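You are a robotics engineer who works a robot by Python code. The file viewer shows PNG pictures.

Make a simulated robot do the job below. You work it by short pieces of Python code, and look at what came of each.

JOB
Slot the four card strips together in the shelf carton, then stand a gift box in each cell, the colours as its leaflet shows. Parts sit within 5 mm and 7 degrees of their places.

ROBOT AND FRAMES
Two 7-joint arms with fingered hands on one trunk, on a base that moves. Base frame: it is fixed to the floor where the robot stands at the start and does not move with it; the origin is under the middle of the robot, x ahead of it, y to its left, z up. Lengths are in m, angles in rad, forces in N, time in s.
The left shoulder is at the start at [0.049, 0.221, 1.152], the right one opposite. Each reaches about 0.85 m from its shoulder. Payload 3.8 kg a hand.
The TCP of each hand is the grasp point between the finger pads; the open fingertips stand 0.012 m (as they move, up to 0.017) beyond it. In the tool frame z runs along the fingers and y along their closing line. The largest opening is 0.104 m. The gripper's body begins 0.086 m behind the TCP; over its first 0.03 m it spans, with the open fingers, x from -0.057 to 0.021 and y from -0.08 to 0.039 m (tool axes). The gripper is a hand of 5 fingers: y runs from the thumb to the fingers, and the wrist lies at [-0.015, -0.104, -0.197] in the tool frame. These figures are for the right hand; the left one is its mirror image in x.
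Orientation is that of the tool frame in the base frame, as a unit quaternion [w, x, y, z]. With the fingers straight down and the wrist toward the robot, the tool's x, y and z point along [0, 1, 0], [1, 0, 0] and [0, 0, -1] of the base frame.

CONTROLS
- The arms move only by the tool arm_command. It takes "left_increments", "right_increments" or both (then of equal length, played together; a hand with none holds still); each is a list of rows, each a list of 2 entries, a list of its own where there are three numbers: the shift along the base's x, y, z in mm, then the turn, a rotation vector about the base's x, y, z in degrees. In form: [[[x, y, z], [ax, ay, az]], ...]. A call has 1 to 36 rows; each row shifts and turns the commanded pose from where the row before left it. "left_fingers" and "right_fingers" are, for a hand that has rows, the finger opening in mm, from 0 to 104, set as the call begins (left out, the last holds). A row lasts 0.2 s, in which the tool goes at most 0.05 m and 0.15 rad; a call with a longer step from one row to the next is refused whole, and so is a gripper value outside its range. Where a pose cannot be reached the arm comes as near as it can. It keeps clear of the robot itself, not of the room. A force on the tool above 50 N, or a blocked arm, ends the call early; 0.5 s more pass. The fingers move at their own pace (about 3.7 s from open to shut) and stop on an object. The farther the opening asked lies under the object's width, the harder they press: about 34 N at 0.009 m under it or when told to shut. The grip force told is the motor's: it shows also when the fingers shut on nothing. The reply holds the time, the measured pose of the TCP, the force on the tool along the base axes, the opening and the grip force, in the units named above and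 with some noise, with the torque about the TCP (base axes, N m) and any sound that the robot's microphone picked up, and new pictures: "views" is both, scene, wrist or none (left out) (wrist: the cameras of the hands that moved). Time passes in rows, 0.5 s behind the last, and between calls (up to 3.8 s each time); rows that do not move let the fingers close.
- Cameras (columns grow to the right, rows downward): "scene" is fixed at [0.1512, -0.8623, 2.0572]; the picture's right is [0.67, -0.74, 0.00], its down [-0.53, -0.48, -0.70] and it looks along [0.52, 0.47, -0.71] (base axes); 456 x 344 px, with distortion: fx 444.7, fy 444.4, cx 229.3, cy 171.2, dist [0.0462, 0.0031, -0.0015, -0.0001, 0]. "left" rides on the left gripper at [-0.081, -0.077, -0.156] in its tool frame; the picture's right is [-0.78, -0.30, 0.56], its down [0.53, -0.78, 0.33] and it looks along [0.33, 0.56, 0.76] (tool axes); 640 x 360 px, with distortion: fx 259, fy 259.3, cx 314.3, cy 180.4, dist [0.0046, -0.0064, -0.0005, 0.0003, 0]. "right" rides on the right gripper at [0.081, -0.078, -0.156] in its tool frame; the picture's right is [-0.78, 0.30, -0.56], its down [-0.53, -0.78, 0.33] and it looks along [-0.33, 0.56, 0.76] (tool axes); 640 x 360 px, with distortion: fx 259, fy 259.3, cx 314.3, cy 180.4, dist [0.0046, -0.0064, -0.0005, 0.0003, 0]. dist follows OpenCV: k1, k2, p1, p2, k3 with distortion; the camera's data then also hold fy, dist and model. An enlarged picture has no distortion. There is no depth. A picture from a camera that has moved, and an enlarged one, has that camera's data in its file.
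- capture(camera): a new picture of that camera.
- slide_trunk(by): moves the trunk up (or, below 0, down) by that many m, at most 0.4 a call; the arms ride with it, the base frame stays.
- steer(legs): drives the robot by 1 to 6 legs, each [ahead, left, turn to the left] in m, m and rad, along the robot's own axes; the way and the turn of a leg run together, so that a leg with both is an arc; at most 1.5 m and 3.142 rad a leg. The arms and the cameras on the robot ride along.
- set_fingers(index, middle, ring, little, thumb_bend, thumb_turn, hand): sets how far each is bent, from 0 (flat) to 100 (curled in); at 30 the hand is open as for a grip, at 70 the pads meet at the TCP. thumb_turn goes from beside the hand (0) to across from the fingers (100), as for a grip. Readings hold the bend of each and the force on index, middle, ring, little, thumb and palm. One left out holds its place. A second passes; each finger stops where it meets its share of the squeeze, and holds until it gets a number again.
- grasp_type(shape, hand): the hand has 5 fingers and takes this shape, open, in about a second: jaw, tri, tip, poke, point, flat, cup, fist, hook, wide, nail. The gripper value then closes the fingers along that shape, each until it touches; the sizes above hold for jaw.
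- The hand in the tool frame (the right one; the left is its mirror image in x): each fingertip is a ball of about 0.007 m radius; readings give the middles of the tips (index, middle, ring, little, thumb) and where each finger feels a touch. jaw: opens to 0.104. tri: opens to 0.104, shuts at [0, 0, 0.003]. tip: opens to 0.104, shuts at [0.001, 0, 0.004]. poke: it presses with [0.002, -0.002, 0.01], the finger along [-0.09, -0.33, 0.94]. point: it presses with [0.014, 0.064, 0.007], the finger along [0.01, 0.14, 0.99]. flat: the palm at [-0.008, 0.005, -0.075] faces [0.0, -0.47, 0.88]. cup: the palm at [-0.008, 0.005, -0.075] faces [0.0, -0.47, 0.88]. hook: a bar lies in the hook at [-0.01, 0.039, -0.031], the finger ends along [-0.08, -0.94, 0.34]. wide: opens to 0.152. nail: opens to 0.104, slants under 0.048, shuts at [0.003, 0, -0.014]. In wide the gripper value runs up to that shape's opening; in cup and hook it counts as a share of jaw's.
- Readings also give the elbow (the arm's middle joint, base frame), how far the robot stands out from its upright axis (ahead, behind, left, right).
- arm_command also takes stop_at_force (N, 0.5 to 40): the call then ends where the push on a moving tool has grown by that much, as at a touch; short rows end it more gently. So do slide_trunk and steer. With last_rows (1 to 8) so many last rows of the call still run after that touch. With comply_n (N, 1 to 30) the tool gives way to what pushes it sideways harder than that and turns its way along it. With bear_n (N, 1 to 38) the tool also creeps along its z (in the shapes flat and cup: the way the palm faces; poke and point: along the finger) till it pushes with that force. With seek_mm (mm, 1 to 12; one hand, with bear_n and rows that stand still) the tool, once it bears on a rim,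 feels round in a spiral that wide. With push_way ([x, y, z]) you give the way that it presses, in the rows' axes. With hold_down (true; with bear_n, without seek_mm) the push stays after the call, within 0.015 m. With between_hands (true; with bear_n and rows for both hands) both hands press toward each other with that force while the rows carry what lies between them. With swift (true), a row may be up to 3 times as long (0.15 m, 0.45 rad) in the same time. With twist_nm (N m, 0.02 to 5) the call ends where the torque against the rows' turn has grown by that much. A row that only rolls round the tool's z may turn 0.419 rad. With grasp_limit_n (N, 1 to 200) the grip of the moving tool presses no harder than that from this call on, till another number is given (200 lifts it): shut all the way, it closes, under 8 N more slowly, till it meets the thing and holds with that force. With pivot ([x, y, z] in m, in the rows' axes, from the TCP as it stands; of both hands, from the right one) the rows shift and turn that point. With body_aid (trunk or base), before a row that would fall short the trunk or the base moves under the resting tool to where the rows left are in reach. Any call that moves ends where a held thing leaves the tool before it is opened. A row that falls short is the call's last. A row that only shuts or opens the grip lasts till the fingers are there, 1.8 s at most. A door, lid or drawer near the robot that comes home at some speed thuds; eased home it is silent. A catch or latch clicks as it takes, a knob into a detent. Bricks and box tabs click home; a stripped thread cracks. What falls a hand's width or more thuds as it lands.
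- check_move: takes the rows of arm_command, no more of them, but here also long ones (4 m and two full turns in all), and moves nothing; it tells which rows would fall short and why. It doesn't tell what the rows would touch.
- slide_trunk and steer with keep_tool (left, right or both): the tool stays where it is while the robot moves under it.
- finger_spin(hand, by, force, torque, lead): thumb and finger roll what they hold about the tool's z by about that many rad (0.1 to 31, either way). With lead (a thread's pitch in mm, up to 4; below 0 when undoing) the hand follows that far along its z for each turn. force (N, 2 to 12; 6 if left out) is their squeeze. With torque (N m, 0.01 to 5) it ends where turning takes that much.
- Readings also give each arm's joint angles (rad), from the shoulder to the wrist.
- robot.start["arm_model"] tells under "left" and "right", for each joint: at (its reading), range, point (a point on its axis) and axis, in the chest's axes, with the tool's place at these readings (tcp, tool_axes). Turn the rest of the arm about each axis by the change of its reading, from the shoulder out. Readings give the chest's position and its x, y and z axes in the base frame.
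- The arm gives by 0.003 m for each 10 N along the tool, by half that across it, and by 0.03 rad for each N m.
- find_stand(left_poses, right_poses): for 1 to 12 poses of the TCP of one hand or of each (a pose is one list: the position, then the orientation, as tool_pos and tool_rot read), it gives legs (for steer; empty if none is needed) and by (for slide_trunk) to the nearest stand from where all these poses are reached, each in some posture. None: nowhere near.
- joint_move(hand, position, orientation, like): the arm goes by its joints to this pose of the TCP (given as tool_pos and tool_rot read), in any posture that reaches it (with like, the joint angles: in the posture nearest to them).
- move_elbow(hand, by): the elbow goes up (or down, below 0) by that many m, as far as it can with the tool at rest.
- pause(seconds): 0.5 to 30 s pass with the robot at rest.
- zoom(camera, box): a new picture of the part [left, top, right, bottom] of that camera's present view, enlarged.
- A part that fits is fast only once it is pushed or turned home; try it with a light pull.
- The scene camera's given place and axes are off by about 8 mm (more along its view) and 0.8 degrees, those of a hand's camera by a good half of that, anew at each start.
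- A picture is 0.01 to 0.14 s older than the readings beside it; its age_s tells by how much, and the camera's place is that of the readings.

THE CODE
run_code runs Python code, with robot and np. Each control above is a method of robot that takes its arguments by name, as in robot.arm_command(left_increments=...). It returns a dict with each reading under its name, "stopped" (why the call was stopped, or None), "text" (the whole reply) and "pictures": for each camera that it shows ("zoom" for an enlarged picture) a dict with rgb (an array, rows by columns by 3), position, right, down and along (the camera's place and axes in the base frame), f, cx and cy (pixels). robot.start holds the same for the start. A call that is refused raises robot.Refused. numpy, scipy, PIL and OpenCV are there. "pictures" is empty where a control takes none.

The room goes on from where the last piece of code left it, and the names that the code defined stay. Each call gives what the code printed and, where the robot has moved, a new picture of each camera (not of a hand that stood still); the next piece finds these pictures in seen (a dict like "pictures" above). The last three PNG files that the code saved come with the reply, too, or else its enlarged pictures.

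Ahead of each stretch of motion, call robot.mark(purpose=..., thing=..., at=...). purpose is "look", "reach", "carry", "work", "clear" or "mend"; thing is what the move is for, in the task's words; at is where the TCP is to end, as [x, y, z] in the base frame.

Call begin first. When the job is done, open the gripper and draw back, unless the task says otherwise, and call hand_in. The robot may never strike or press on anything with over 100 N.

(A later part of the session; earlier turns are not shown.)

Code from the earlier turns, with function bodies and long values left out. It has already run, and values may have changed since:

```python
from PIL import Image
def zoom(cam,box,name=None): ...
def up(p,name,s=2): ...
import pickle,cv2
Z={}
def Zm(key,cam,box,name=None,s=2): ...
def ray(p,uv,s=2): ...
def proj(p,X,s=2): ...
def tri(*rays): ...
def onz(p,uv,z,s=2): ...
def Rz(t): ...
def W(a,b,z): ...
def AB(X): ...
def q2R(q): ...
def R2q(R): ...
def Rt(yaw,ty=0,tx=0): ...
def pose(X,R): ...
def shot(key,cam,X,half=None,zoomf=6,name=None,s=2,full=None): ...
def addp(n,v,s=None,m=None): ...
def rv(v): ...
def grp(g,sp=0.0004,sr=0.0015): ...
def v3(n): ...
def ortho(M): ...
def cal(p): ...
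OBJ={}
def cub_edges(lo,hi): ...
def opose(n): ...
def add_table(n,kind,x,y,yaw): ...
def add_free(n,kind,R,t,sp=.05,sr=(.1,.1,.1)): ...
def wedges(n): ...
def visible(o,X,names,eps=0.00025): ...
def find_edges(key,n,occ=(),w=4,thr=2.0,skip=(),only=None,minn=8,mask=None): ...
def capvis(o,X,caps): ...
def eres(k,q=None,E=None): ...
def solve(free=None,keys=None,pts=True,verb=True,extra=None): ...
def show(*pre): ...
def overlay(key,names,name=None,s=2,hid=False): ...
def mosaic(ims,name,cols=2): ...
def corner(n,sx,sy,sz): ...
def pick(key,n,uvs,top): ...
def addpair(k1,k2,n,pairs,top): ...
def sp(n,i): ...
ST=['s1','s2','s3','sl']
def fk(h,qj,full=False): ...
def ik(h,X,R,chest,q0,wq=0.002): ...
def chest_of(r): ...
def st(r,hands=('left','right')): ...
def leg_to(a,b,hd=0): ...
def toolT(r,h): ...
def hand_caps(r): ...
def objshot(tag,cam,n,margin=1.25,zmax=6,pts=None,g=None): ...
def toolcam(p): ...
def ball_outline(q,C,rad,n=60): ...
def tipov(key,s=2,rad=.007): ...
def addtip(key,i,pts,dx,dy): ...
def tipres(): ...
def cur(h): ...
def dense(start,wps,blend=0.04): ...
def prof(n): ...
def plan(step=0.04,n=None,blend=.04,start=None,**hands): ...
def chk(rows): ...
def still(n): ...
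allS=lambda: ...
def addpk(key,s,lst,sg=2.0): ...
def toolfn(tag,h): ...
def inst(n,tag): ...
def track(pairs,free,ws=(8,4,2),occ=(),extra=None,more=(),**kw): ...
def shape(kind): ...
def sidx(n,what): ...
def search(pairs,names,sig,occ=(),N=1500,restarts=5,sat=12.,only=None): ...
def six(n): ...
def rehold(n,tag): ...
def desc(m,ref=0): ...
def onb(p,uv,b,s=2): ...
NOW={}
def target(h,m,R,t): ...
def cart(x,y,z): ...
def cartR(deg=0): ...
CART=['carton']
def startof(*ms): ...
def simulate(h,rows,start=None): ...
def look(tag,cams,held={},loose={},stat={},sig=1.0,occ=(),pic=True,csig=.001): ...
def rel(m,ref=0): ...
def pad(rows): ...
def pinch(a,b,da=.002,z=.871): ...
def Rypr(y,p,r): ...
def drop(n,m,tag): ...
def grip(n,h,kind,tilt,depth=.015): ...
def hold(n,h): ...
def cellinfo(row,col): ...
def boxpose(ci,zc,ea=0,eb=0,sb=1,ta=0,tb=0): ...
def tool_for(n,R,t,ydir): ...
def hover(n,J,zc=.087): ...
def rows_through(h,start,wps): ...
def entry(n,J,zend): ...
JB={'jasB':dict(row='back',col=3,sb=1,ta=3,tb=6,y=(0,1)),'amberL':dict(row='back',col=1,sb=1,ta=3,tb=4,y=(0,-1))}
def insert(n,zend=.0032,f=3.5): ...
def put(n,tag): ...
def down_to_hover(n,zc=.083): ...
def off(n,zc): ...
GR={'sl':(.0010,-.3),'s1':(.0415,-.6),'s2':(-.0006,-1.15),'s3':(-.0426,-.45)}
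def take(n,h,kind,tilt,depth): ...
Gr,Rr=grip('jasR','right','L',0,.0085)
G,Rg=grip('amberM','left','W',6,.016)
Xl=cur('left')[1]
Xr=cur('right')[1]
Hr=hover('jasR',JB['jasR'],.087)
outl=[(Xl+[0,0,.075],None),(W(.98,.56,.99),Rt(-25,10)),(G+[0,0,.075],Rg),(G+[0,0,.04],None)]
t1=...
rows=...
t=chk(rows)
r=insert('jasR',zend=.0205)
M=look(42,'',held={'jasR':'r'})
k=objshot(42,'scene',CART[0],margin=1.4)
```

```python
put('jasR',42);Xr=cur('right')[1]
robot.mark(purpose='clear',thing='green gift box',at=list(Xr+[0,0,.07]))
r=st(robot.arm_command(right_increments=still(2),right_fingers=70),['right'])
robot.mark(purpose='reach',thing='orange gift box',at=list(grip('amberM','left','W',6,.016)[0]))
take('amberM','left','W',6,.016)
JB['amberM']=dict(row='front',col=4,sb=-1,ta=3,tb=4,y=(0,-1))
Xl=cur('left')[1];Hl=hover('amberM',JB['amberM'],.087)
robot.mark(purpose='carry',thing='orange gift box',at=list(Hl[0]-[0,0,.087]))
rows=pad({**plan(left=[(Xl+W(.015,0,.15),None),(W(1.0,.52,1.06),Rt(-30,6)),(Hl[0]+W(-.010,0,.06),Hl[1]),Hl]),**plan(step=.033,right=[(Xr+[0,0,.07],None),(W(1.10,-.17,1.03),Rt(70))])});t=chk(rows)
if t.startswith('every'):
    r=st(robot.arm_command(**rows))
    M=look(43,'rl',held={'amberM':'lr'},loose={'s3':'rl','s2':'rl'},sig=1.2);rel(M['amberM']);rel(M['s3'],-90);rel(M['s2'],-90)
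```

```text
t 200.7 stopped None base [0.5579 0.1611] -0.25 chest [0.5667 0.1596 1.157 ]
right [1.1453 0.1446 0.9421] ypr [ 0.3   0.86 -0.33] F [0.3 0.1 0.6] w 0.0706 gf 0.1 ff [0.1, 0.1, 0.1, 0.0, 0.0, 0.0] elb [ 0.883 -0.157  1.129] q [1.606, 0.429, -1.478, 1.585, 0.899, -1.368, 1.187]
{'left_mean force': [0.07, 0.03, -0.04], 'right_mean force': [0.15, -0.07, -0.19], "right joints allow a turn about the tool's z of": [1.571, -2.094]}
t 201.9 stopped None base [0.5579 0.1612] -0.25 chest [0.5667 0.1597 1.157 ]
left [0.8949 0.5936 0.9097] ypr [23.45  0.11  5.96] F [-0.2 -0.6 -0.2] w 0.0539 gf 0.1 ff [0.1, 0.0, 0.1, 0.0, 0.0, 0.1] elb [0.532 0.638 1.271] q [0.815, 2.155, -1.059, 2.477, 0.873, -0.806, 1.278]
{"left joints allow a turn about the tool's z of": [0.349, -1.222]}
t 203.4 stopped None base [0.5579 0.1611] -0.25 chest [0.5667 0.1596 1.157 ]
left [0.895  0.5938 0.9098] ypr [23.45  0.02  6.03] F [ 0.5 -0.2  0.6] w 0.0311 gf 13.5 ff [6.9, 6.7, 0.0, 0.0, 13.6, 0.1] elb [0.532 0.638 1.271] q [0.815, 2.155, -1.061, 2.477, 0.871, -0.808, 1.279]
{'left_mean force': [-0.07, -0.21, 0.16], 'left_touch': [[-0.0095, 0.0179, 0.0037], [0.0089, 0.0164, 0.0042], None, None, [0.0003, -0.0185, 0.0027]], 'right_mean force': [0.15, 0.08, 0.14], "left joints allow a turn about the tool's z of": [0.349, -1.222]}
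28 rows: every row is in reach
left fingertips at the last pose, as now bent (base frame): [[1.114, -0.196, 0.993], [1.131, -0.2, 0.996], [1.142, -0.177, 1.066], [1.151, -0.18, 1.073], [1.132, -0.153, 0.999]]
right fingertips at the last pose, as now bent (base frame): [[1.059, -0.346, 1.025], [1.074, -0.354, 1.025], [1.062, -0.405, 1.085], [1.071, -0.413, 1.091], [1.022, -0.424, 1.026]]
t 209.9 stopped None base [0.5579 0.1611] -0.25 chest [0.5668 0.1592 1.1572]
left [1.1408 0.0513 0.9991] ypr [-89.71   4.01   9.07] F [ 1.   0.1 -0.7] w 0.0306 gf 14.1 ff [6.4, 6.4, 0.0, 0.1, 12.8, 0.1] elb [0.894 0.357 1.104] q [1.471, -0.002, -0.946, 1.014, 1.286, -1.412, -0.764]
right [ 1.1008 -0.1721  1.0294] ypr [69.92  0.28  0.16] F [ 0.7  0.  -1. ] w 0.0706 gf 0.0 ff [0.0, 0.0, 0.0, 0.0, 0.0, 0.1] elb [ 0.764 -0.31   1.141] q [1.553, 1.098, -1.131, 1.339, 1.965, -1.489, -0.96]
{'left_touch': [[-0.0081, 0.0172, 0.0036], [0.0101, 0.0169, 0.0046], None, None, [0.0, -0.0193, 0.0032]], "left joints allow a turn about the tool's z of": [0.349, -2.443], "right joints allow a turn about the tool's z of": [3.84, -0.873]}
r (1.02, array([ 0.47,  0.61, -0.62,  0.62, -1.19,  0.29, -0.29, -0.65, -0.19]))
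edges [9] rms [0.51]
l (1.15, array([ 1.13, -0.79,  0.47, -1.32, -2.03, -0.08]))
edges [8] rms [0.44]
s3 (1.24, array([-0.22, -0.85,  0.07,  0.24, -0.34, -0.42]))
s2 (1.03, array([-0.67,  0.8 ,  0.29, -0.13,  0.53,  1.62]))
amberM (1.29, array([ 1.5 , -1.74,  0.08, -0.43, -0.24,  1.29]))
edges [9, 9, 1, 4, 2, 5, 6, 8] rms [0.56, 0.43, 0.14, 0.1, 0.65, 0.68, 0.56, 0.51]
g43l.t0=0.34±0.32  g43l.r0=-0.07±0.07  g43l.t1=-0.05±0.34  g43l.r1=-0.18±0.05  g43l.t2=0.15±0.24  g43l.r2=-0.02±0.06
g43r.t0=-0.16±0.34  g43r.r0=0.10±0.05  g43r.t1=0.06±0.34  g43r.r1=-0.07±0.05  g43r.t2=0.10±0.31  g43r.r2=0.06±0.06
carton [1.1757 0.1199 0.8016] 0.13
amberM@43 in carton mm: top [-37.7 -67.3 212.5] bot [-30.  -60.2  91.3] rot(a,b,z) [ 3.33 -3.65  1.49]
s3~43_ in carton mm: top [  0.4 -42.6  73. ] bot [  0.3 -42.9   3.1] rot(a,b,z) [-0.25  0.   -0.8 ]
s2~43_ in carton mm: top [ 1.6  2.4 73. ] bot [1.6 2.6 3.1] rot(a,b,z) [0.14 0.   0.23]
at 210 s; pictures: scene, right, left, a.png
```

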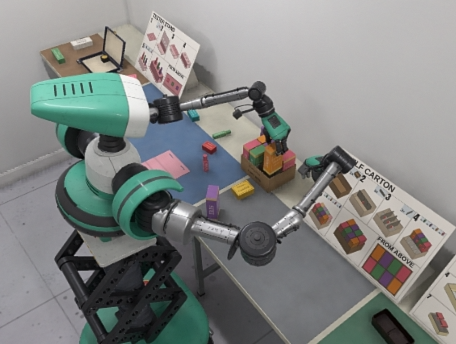

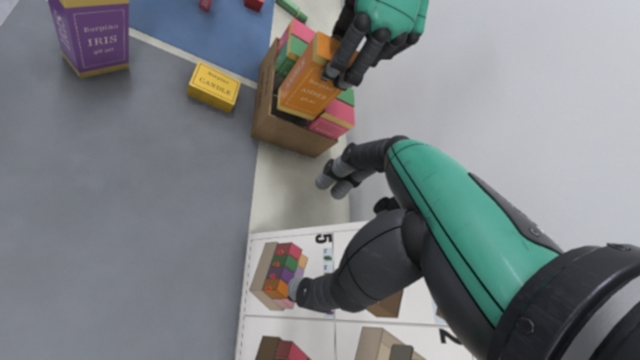

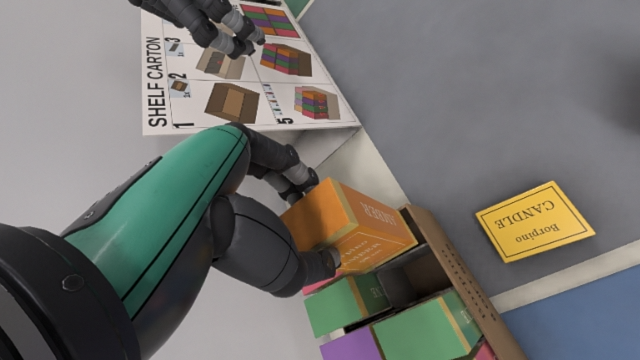

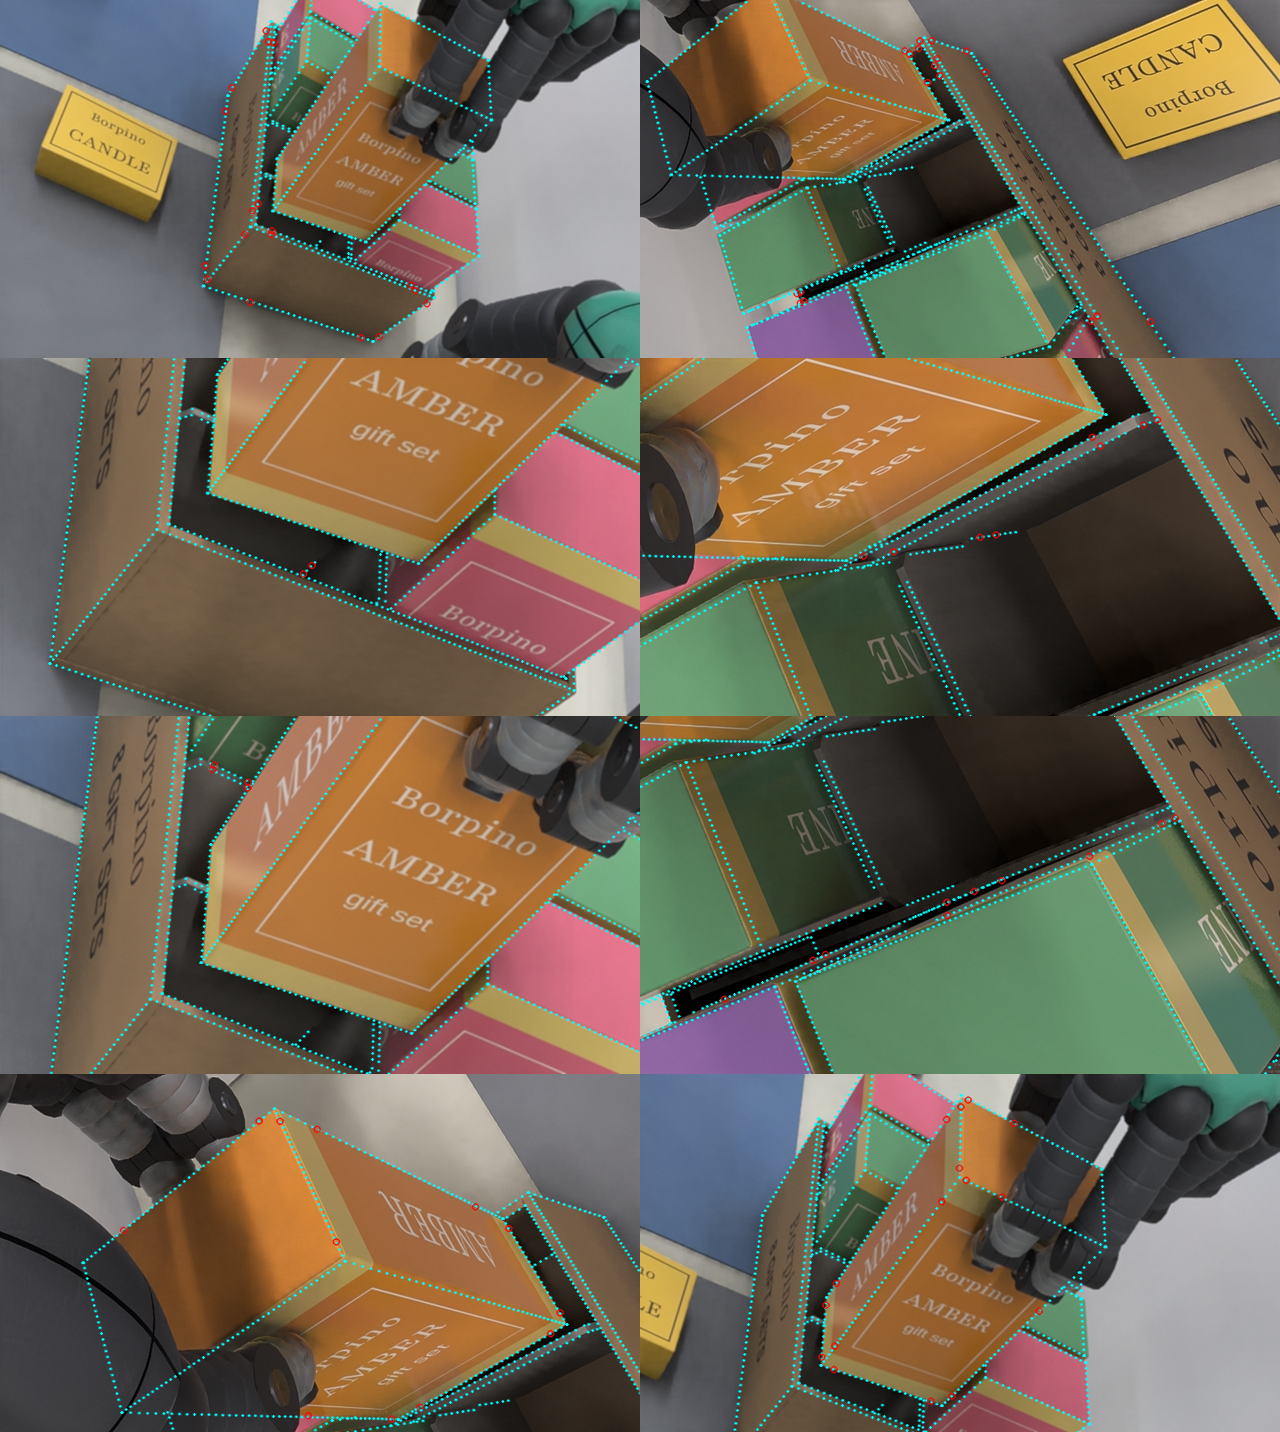

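```python
NOW['s2']='s2~39_';GR['s3']=(-.0427,-.6)
r=insert('amberM',zend=.0032)
M=look(44,'rl',held={'amberM':'lr'},csig=.001);rel(M['amberM'])
```

```text
{'a': -32.57, 'b': -63.09, 'yaw': -0.21, 'ca': 3.1, 'cb': 2.67, 's': -1000.0}
t 215.0 stopped None base [0.5579 0.1611] -0.25 chest [0.5673 0.1587 1.1559]
left [1.1434 0.0549 0.9131] ypr [-91.6    0.26   5.28] F [ 0.6 -1.1 -0.2] w 0.0307 gf 14.4 ff [6.7, 6.6, 0.0, 0.0, 13.2, 0.0] elb [0.886 0.357 1.063] q [1.339, 0.007, -0.965, 0.93, 1.339, -1.3, -0.911]
{'left_touch': [[-0.0092, 0.0166, 0.0028], [0.0089, 0.018, 0.0041], None, None, [0.0013, -0.0203, 0.0028]], "left joints allow a turn about the tool's z of": [0.349, -2.443]}
r (1.0, array([-0.02,  0.59, -0.73,  0.29, -1.04,  0.37, -0.02, -0.72, -0.41]))
edges [9] rms [0.61]
l (1.1, array([ 0.  , -0.91, -0.03, -1.46, -2.19, -0.93]))
edges [4] rms [0.76]
amberM (1.21, array([ 1.48, -1.03,  0.33,  0.83, -0.53, -1.48]))
edges [9, 4, 4, 6] rms [0.62, 0.74, 0.3, 0.47]
g44l.t0=0.21±0.33  g44l.r0=-0.07±0.07  g44l.t1=-0.02±0.35  g44l.r1=-0.04±0.07  g44l.t2=0.29±0.32  g44l.r2=-0.03±0.07
g44r.t0=-0.13±0.34  g44r.r0=0.01±0.06  g44r.t1=0.14±0.35  g44r.r1=-0.07±0.05  g44r.t2=-0.19±0.34  g44r.r2=0.09±0.06
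carton [1.1754 0.1191 0.8016] 0.02
amberM@44 in carton mm: top [-33.1 -62.8 125.8] bot [-32.4 -63.8   4.2] rot(a,b,z) [-0.43 -0.35 -2.05]
at 215 s; pictures: scene, left, a.png
```

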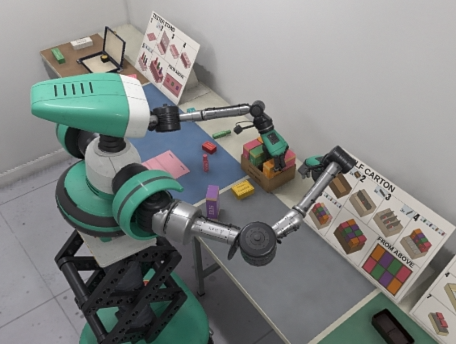

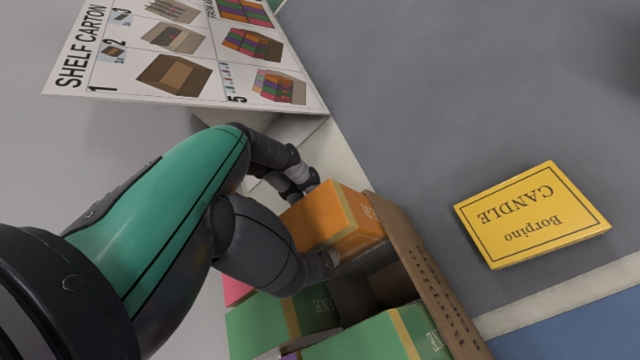

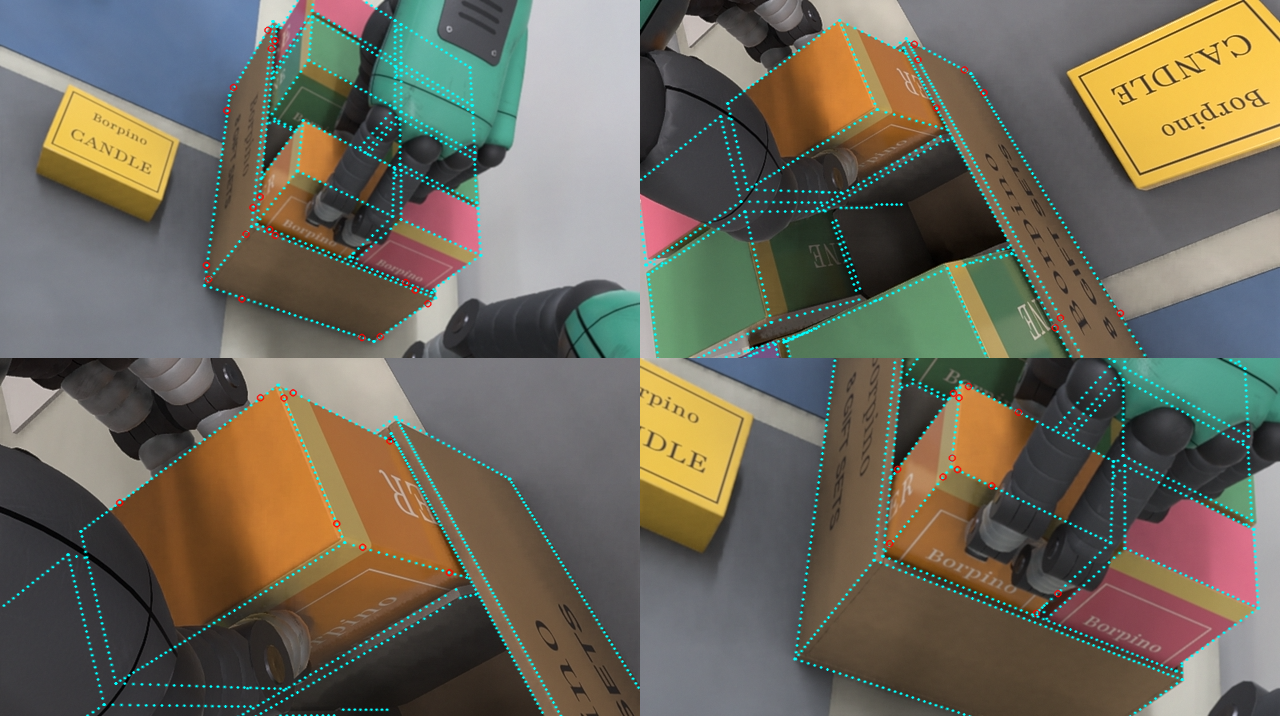

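```python
put('amberM',44);Xl=cur('left')[1]
robot.mark(purpose='clear',thing='orange gift box',at=list(Xl+[0,0,.07]))
r=st(robot.arm_command(left_increments=still(2),left_fingers=52),['left'])
for tilt in(4,10,18):
    G,Rg=grip('irisN','left','W',tilt,.009)
    outl=[(Xl+[0,0,.075],None),(G+[0,0,.07],Rg),(G+[0,0,.035],None)]
    t=chk(plan(n=36,left=outl+[(G,None),(G+[0,0,.04],None),(W(1.0,.09,1.06),Rt(-65,tilt)),(W(1.135,.1,1.065),Rt(-90,tilt+3)),(W(1.143,.1,.93),Rt(-90,tilt))]))
    if t.startswith('every'):break
print(tilt)
if t.startswith('every'):
    robot.mark(purpose='reach',thing='purple gift box',at=list(G))
    r=st(robot.arm_command(**plan(left=outl)),['left']);NOW['irisN']='irisN'
    M=look(45,'rs',loose={'irisN':'l'});desc(M['irisN'],45.8)
```

```text
t 216.9 stopped None base [0.5579 0.1611] -0.25 chest [0.567  0.1587 1.1559]
left [1.1434 0.0546 0.9135] ypr [-91.6    0.26   5.28] F [ 0.3  0.2 -0.3] w 0.0518 gf 0.0 ff [0.0, 0.0, 0.1, 0.1, 0.0, 0.1] elb [0.886 0.357 1.063] q [1.34, 0.007, -0.965, 0.927, 1.339, -1.302, -0.911]
{'left_mean force': [0.25, -0.1, -0.12], 'right_mean force': [0.07, -0.15, 0.01], "left joints allow a turn about the tool's z of": [0.349, -2.443]}
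36 rows: every row is in reach
left fingertips at the last pose, as now bent (base frame): [[1.126, -0.159, 0.925], [1.142, -0.164, 0.926], [1.163, -0.127, 0.987], [1.173, -0.128, 0.994], [1.148, -0.096, 0.926]]
4
t 219.9 stopped None base [0.5579 0.1612] -0.25 chest [0.567  0.1587 1.1558]
left [0.8832 0.0757 0.9516] ypr [-44.27   0.21   4.38] F [ 1.2 -0.7 -0.2] w 0.0518 gf 0.1 ff [0.1, 0.1, 0.1, 0.0, 0.0, 0.1] elb [0.853 0.439 1.008] q [1.147, 0.304, -1.196, 2.306, 0.675, -1.719, 0.836]
{"left joints allow a turn about the tool's z of": [3.84, -1.92]}
r (1.03, array([-0.03,  0.2 , -0.82,  0.3 ,  0.02, -0.11, -0.16, -0.8 , -0.05]))
edges [9] rms [0.57]
irisN (1.24, array([-0.77, -0.27,  0.58,  0.36]))
edges [9, 5, 9] rms [0.57, 0.28, 0.61]
g45l.t0=0.00±0.40  g45l.r0=0.12±0.04  g45l.t1=-0.00±0.40  g45l.r1=0.07±0.06  g45l.t2=-0.25±0.20  g45l.r2=-0.00±0.09
g45r.t0=0.19±0.34  g45r.r0=-0.02±0.05  g45r.t1=-0.02±0.35  g45r.r1=-0.07±0.05  g45r.t2=-0.13±0.35  g45r.r2=-0.06±0.05
carton [1.1767 0.1181 0.8016] -0.01
irisN~45_ top [0.8814 0.075  0.9232] bot [0.8814 0.075  0.8016] rot(a,b,z) [0.   0.   0.14]
at 220 s; pictures: scene, left, a.png
```

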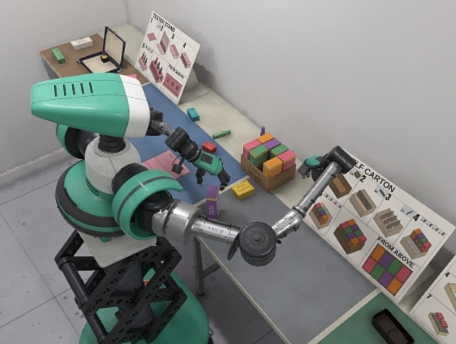

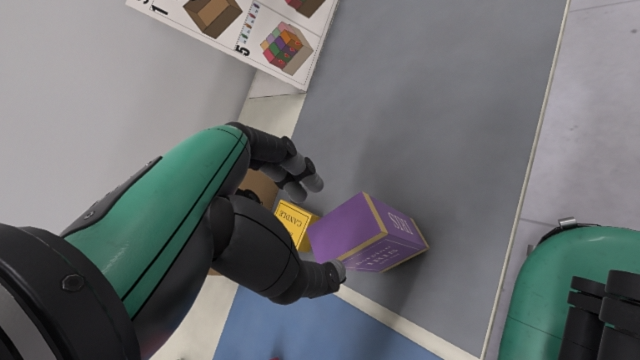

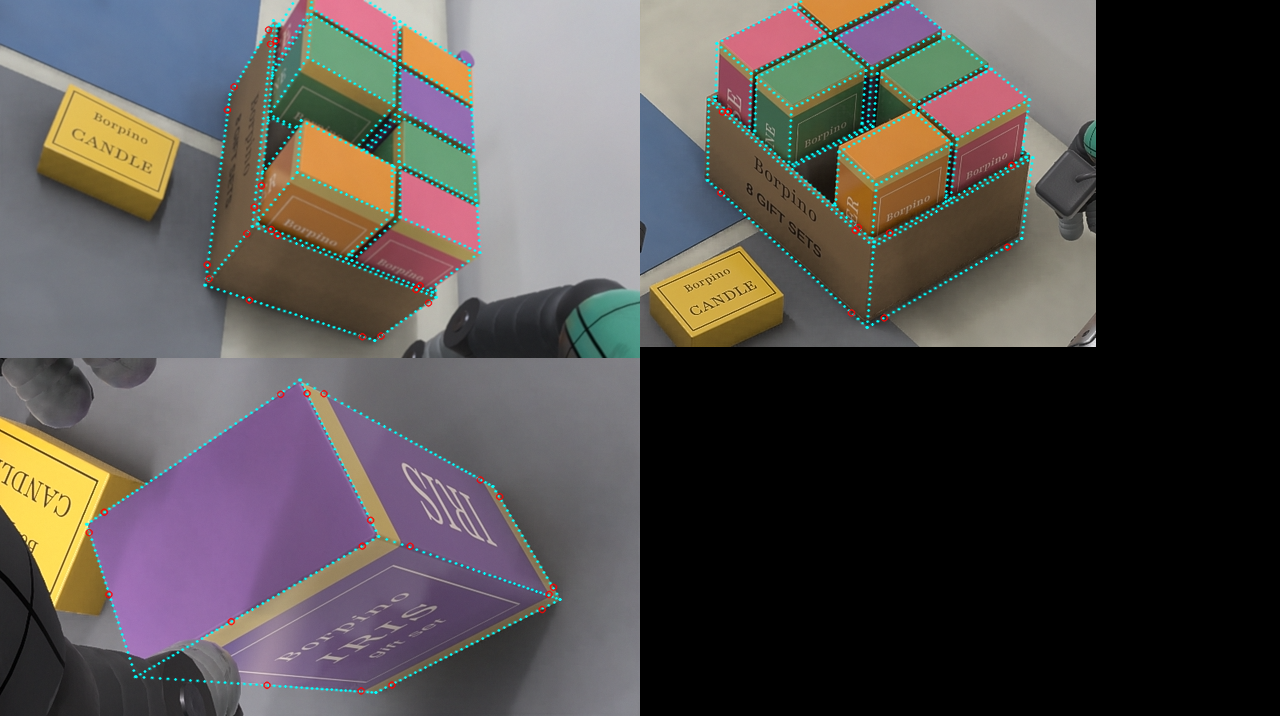

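```python
take('irisN','left','W',4,.009)
JB['irisN']=dict(row='front',col=3,sb=1,ta=3,tb=0,y=(0,-1))
Xl=cur('left')[1];Hl=hover('irisN',JB['irisN'],.134)
robot.mark(purpose='carry',thing='purple gift box',at=list(Hl[0]-[0,0,.113]))
rows=plan(step=.033,blend=.04,left=[(Xl+[0,0,.05],None),(Hl[0]+W(-.09,0,.012),Hl[1]),Hl]);t=chk(rows)
if t.startswith('every'):
    r=st(robot.arm_command(**rows),['left'])
    M=look(46,'rl',held={'irisN':'lr'},sig=1.2);rel(M['irisN']);show(OBJ['irisN@']['par'])
    def gridov(key,name):
        im=overlay(key,[CART[0]]);q=cal(Z[key])
        for n in ST:
            o,y=GR[n];Q=Rz(np.radians(y));p,d,e=(np.array([o,0,.073]),Q[:,1],Q[:,0]) if n=='sl' else(np.array([0,o,.073]),Q[:,0],Q[:,1])
            for sgn in(-1,1):
                for s_ in np.linspace(-.06,.06,41):
                    uv=proj(q,cart(*(p+d*s_+e*sgn*.001)))[0];cv2.circle(im,(int(uv[0]*16),int(uv[1]*16)),16,(255,255,0),-1,cv2.LINE_AA,4)
        Image.fromarray((255*(im/255.)**.7).astype(np.uint8)).save(name)
    k=objshot(46,'left','cell',pts=[cart(-.068,0.005,.073),cart(-.068,-.047,.073),cart(-.02,-.02,.073)]);gridov(k,'b.png')
```

```text
t 221.1 stopped None base [0.5579 0.1611] -0.25 chest [0.5671 0.1588 1.1556]
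left [0.8821 0.0754 0.9169] ypr [-43.79   0.36   3.84] F [ 0.1  0.2 -0.2] w 0.0518 gf 0.0 ff [0.0, 0.0, 0.1, 0.0, 0.0, 0.0] elb [0.845 0.45  0.997] q [1.101, 0.347, -1.278, 2.299, 0.595, -1.639, 0.853]
{"left joints allow a turn about the tool's z of": [4.014, -0.524]}
t 222.6 stopped None base [0.5579 0.1611] -0.25 chest [0.5671 0.1588 1.1556]
left [0.8821 0.0753 0.917 ] ypr [-43.8    0.25   3.8 ] F [-0.6 -0.7  0.8] w 0.0301 gf 14.1 ff [7.0, 5.8, 0.1, 0.0, 12.7, 0.0] elb [0.845 0.45  0.997] q [1.101, 0.347, -1.278, 2.299, 0.593, -1.637, 0.853]
{'left_mean force': [0.02, -0.03, -0.05], 'left_touch': [[-0.0091, 0.0153, 0.0041], [0.0096, 0.0157, 0.0036], None, None, [0.0, -0.0208, 0.0032]], 'right_mean force': [-0.27, 0.05, -0.18], "left joints allow a turn about the tool's z of": [4.014, -0.524]}
16 rows: every row is in reach
left fingertips at the last pose, as now bent (base frame): [[1.123, -0.151, 1.047], [1.14, -0.155, 1.05], [1.154, -0.129, 1.117], [1.164, -0.13, 1.124], [1.141, -0.108, 1.05]]
t 226.3 stopped None base [0.5579 0.1611] -0.25 chest [0.5673 0.1587 1.1556]
left [1.1404 0.0968 1.0551] ypr [-90.68   0.16   6.9 ] F [ 0.4  0.3 -0.3] w 0.0301 gf 13.7 ff [7.0, 5.6, 0.0, 0.1, 12.8, 0.0] elb [0.9   0.386 1.115] q [1.518, 0.105, -0.857, 1.07, 1.403, -1.513, -0.78]
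{'left_touch': [[-0.0095, 0.0153, 0.0039], [0.0091, 0.0163, 0.0038], None, None, [-0.0004, -0.019, 0.0038]], "left joints allow a turn about the tool's z of": [0.524, -2.967]}
r (0.94, array([ 0.21, -0.32, -0.28,  0.28, -0.21, -0.54, -0.38,  0.17, -0.31]))
edges [9] rms [0.57]
l (1.02, array([-0.14, -1.42, -0.25, -1.05, -0.44, -0.94]))
edges [6] rms [0.56]
irisN (1.31, array([ 0.06, -0.46, -0.88, -1.08,  0.27, -0.31]))
edges [9, 6, 7, 5] rms [0.56, 0.52, 0.67, 0.5]
g46l.t0=-0.18±0.34  g46l.r0=-0.12±0.06  g46l.t1=-0.27±0.34  g46l.r1=-0.03±0.06  g46l.t2=0.30±0.31  g46l.r2=-0.11±0.07
g46r.t0=0.24±0.35  g46r.r0=-0.00±0.05  g46r.t1=0.12±0.35  g46r.r1=-0.07±0.05  g46r.t2=-0.13±0.34  g46r.r2=0.04±0.06
carton [1.1761 0.1189 0.8016] 0.02
irisN@46 in carton mm: top [-36.8 -19.7 259. ] bot [-31.1 -21.7 137.6] rot(a,b,z) [-0.91 -2.69 -1.37]
irisN#46_.t0=-7.76±0.08  irisN#46_.r0=-0.80±0.07  irisN#46_.t1=-0.23±0.08  irisN#46_.r1=0.39±0.04  irisN#46_.t2=114.49±0.27  irisN#46_.r2=-0.37±0.08
at 226 s; pictures: scene, left, a.png, b.png
```

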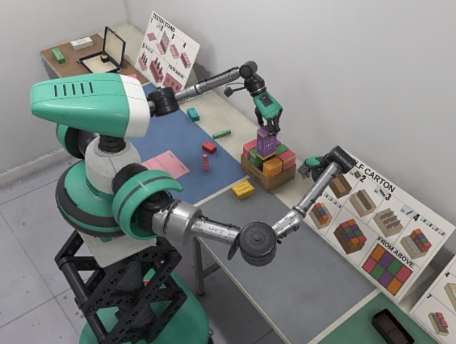

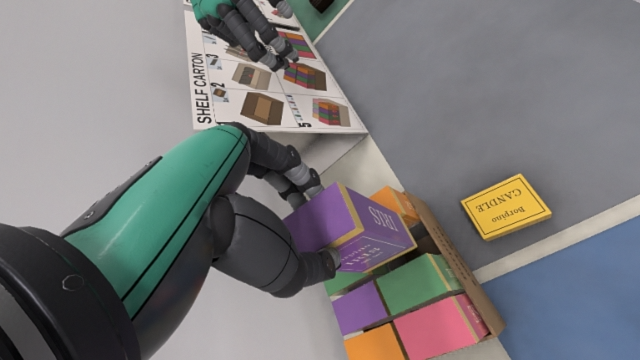

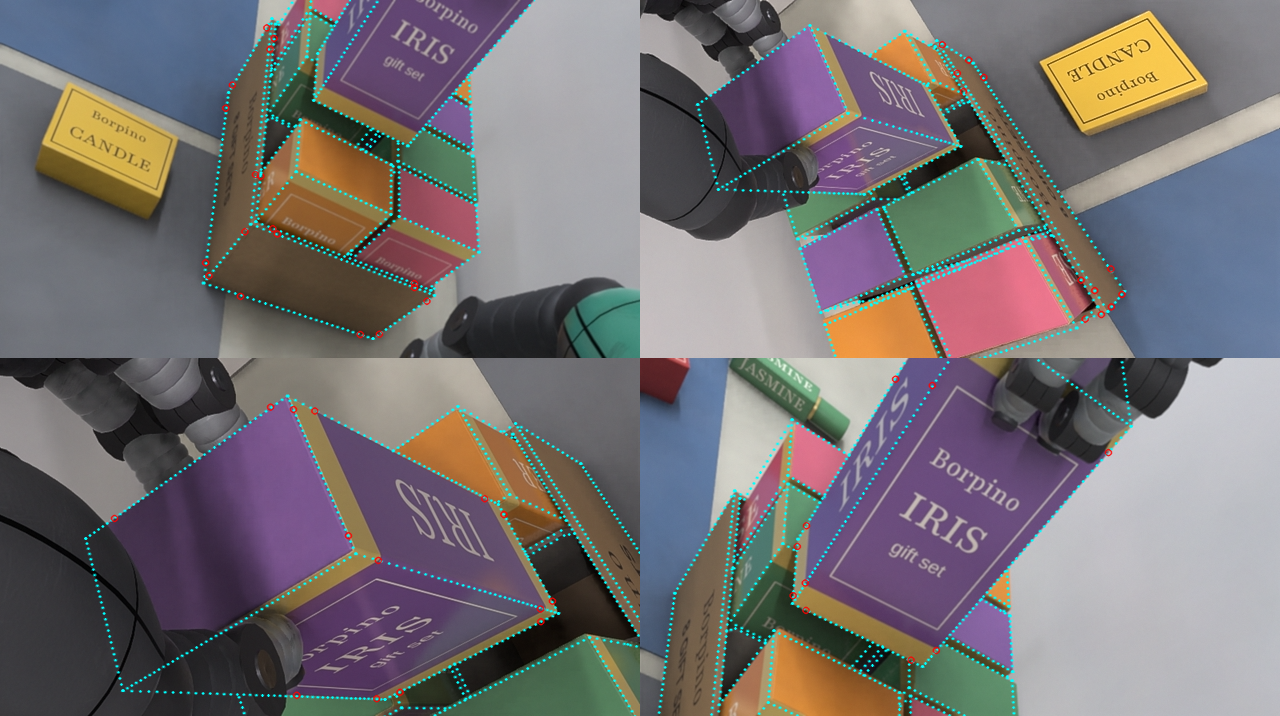

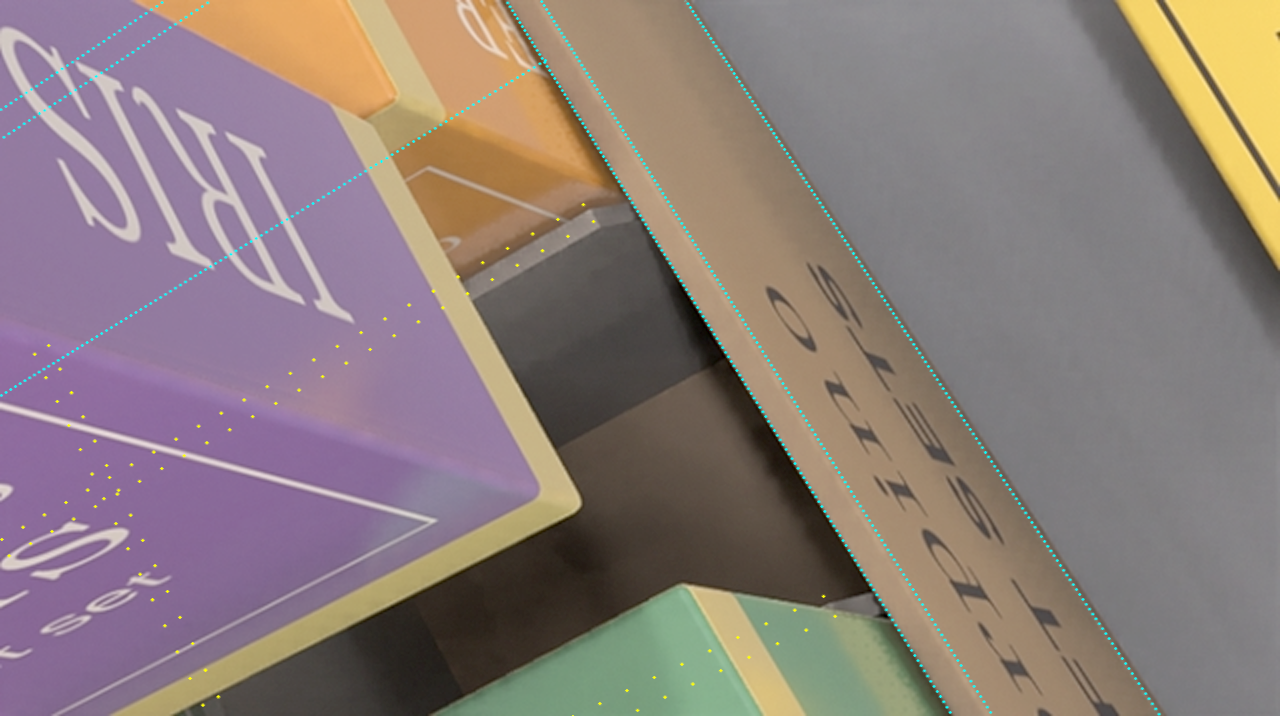

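```python
GR['s3']=(-.0421,-.7);GR['s2']=(.0003,-1.3)
r=down_to_hover('irisN')
M=look(47,'rl',held={'irisN':'lr'});rel(M['irisN']);e=off('irisN',.083);print(e)
k=objshot(47,'left','cell',pts=[cart(-.068,0.005,.073),cart(-.068,-.047,.073),cart(-.04,-.02,.073)]);gridov(k,'b.png')
```

```text
t 227.8 stopped None base [0.5579 0.1611] -0.25 chest [0.567  0.1588 1.1584]
left [1.1374 0.0953 1.0002] ypr [-90.31   0.62   7.08] F [ 0.1  0.1 -0.6] w 0.0302 gf 14.4 ff [7.2, 6.7, 0.1, 0.0, 14.1, 0.0] elb [0.892 0.394 1.087] q [1.421, 0.141, -0.915, 1.138, 1.377, -1.428, -0.784]
{'left_touch': [[-0.0089, 0.015, 0.004], [0.0086, 0.0177, 0.0044], None, None, [-0.001, -0.0202, 0.003]], "left joints allow a turn about the tool's z of": [0.524, -2.967]}
r (0.91, array([ 0.55, -0.35, -0.63, -0.11, -0.5 ,  0.42, -0.06, -0.79,  0.04]))
edges [9] rms [0.62]
l (0.89, array([-0.22, -0.83,  0.29, -0.83,  0.16, -1.18]))
edges [6] rms [0.78]
irisN (1.19, array([ 0.26, -0.68,  0.38,  0.92,  0.08, -0.55]))
edges [9, 6, 7, 7] rms [0.62, 0.78, 0.55, 0.34]
g47l.t0=-0.16±0.34  g47l.r0=-0.08±0.07  g47l.t1=-0.28±0.34  g47l.r1=-0.05±0.06  g47l.t2=-0.17±0.30  g47l.r2=-0.05±0.07
g47r.t0=0.11±0.34  g47r.r0=0.04±0.05  g47r.t1=0.23±0.35  g47r.r1=-0.09±0.05  g47r.t2=-0.04±0.33  g47r.r2=0.03±0.06
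carton [1.1763 0.1194 0.8016] 0.03
irisN@47 in carton mm: top [-38.2 -22.2 205.8] bot [-32.1 -22.   84.4] rot(a,b,z) [ 0.15 -2.88 -1.54]
0.0019864221377582773
at 228 s; pictures: scene, left, a.png, b.png
```

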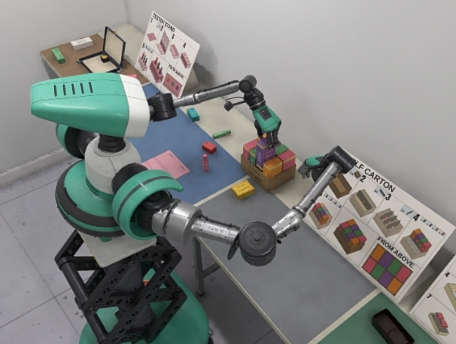

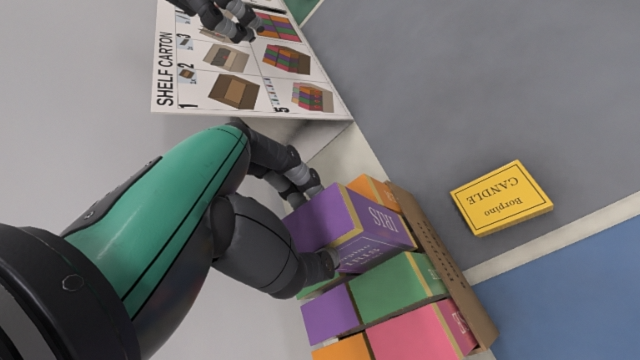

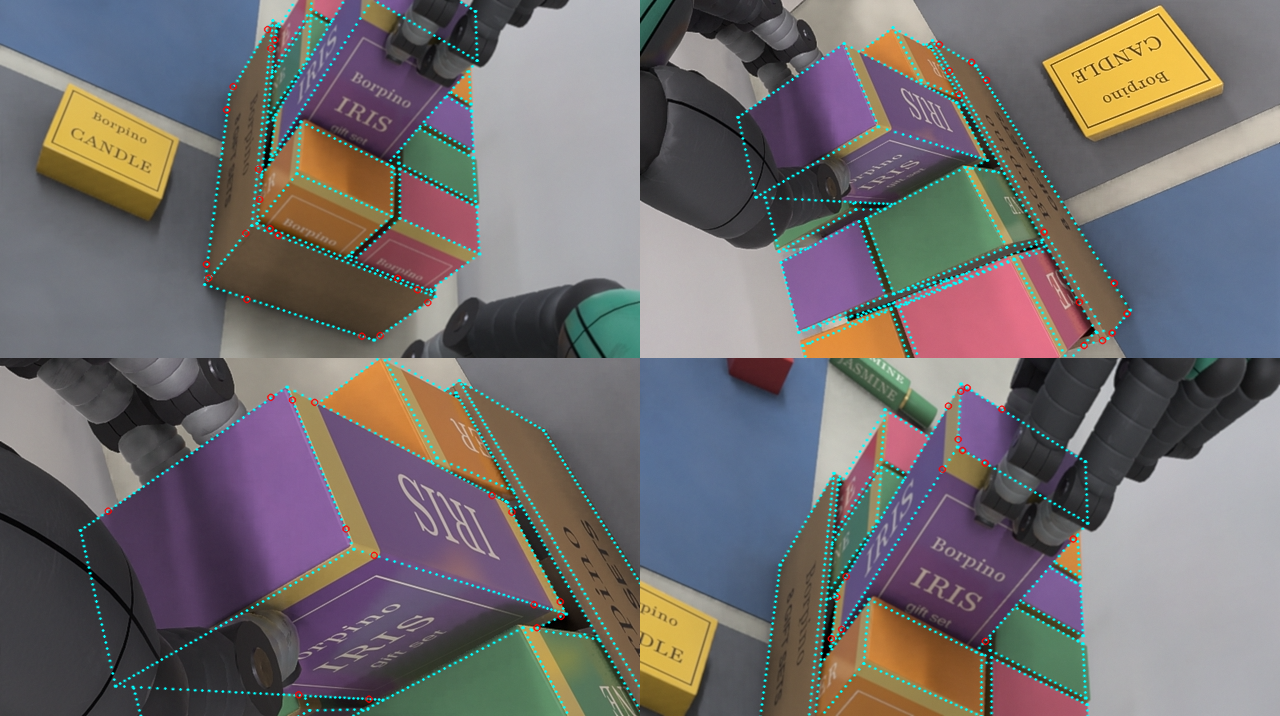

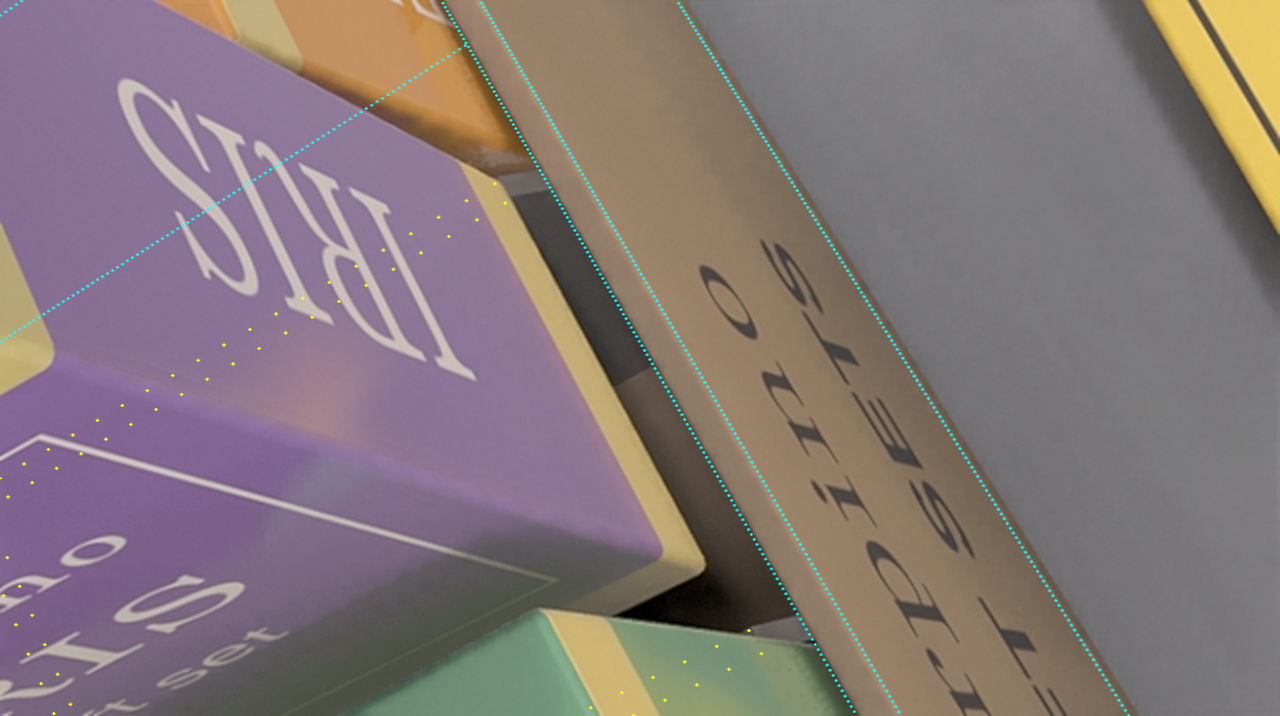

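```python
GR['s3']=(-.0425,-.7);GR['s2']=(-.0001,-1.3)
r=insert('irisN',zend=.023)
M=look(48,'r',held={'irisN':'lr'});rel(M['irisN'])
```

```text
{'a': -32.51, 'b': -20.72, 'yaw': -0.7, 'ca': 3.21, 'cb': 3.93, 's': -1000.0}
t 231.9 stopped None base [0.5579 0.1611] -0.25 chest [0.567  0.1589 1.1584]
left [1.1443 0.0978 0.9396] ypr [-89.03   0.87   4.41] F [-0.4  0.2 -0.1] w 0.0299 gf 13.6 ff [8.4, 6.0, 0.1, 0.1, 13.8, 0.0] elb [0.883 0.392 1.067] q [1.339, 0.124, -0.932, 1.061, 1.356, -1.37, -0.84]
{'left_touch': [[-0.0086, 0.017, 0.005], [0.0089, 0.0163, 0.0031], None, None, [0.0009, -0.0197, 0.0028]], "left joints allow a turn about the tool's z of": [0.524, -2.793]}
r (0.97, array([-0.  ,  0.08, -0.24,  0.42, -1.2 ,  0.64, -0.07, -0.01, -0.07]))
edges [9] rms [0.67]
irisN (1.24, array([ 0.86,  1.15,  0.46, -0.56, -0.4 ,  0.69]))
edges [9, 5, 5] rms [0.63, 0.63, 0.41]
g48l.t0=0.08±0.35  g48l.r0=-0.03±0.08  g48l.t1=0.34±0.37  g48l.r1=-0.06±0.08  g48l.t2=0.33±0.36  g48l.r2=-0.00±0.08
g48r.t0=0.04±0.35  g48r.r0=-0.06±0.06  g48r.t1=-0.13±0.37  g48r.r1=-0.01±0.06  g48r.t2=-0.23±0.35  g48r.r2=0.00±0.06
carton [1.1758 0.1179 0.8016] -0.03
irisN@48 in carton mm: top [-31.9 -18.8 143.4] bot [-31.4 -17.7  21.8] rot(a,b,z) [ 0.53 -0.19  0.61]
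at 232 s; pictures: scene, left, a.png
```

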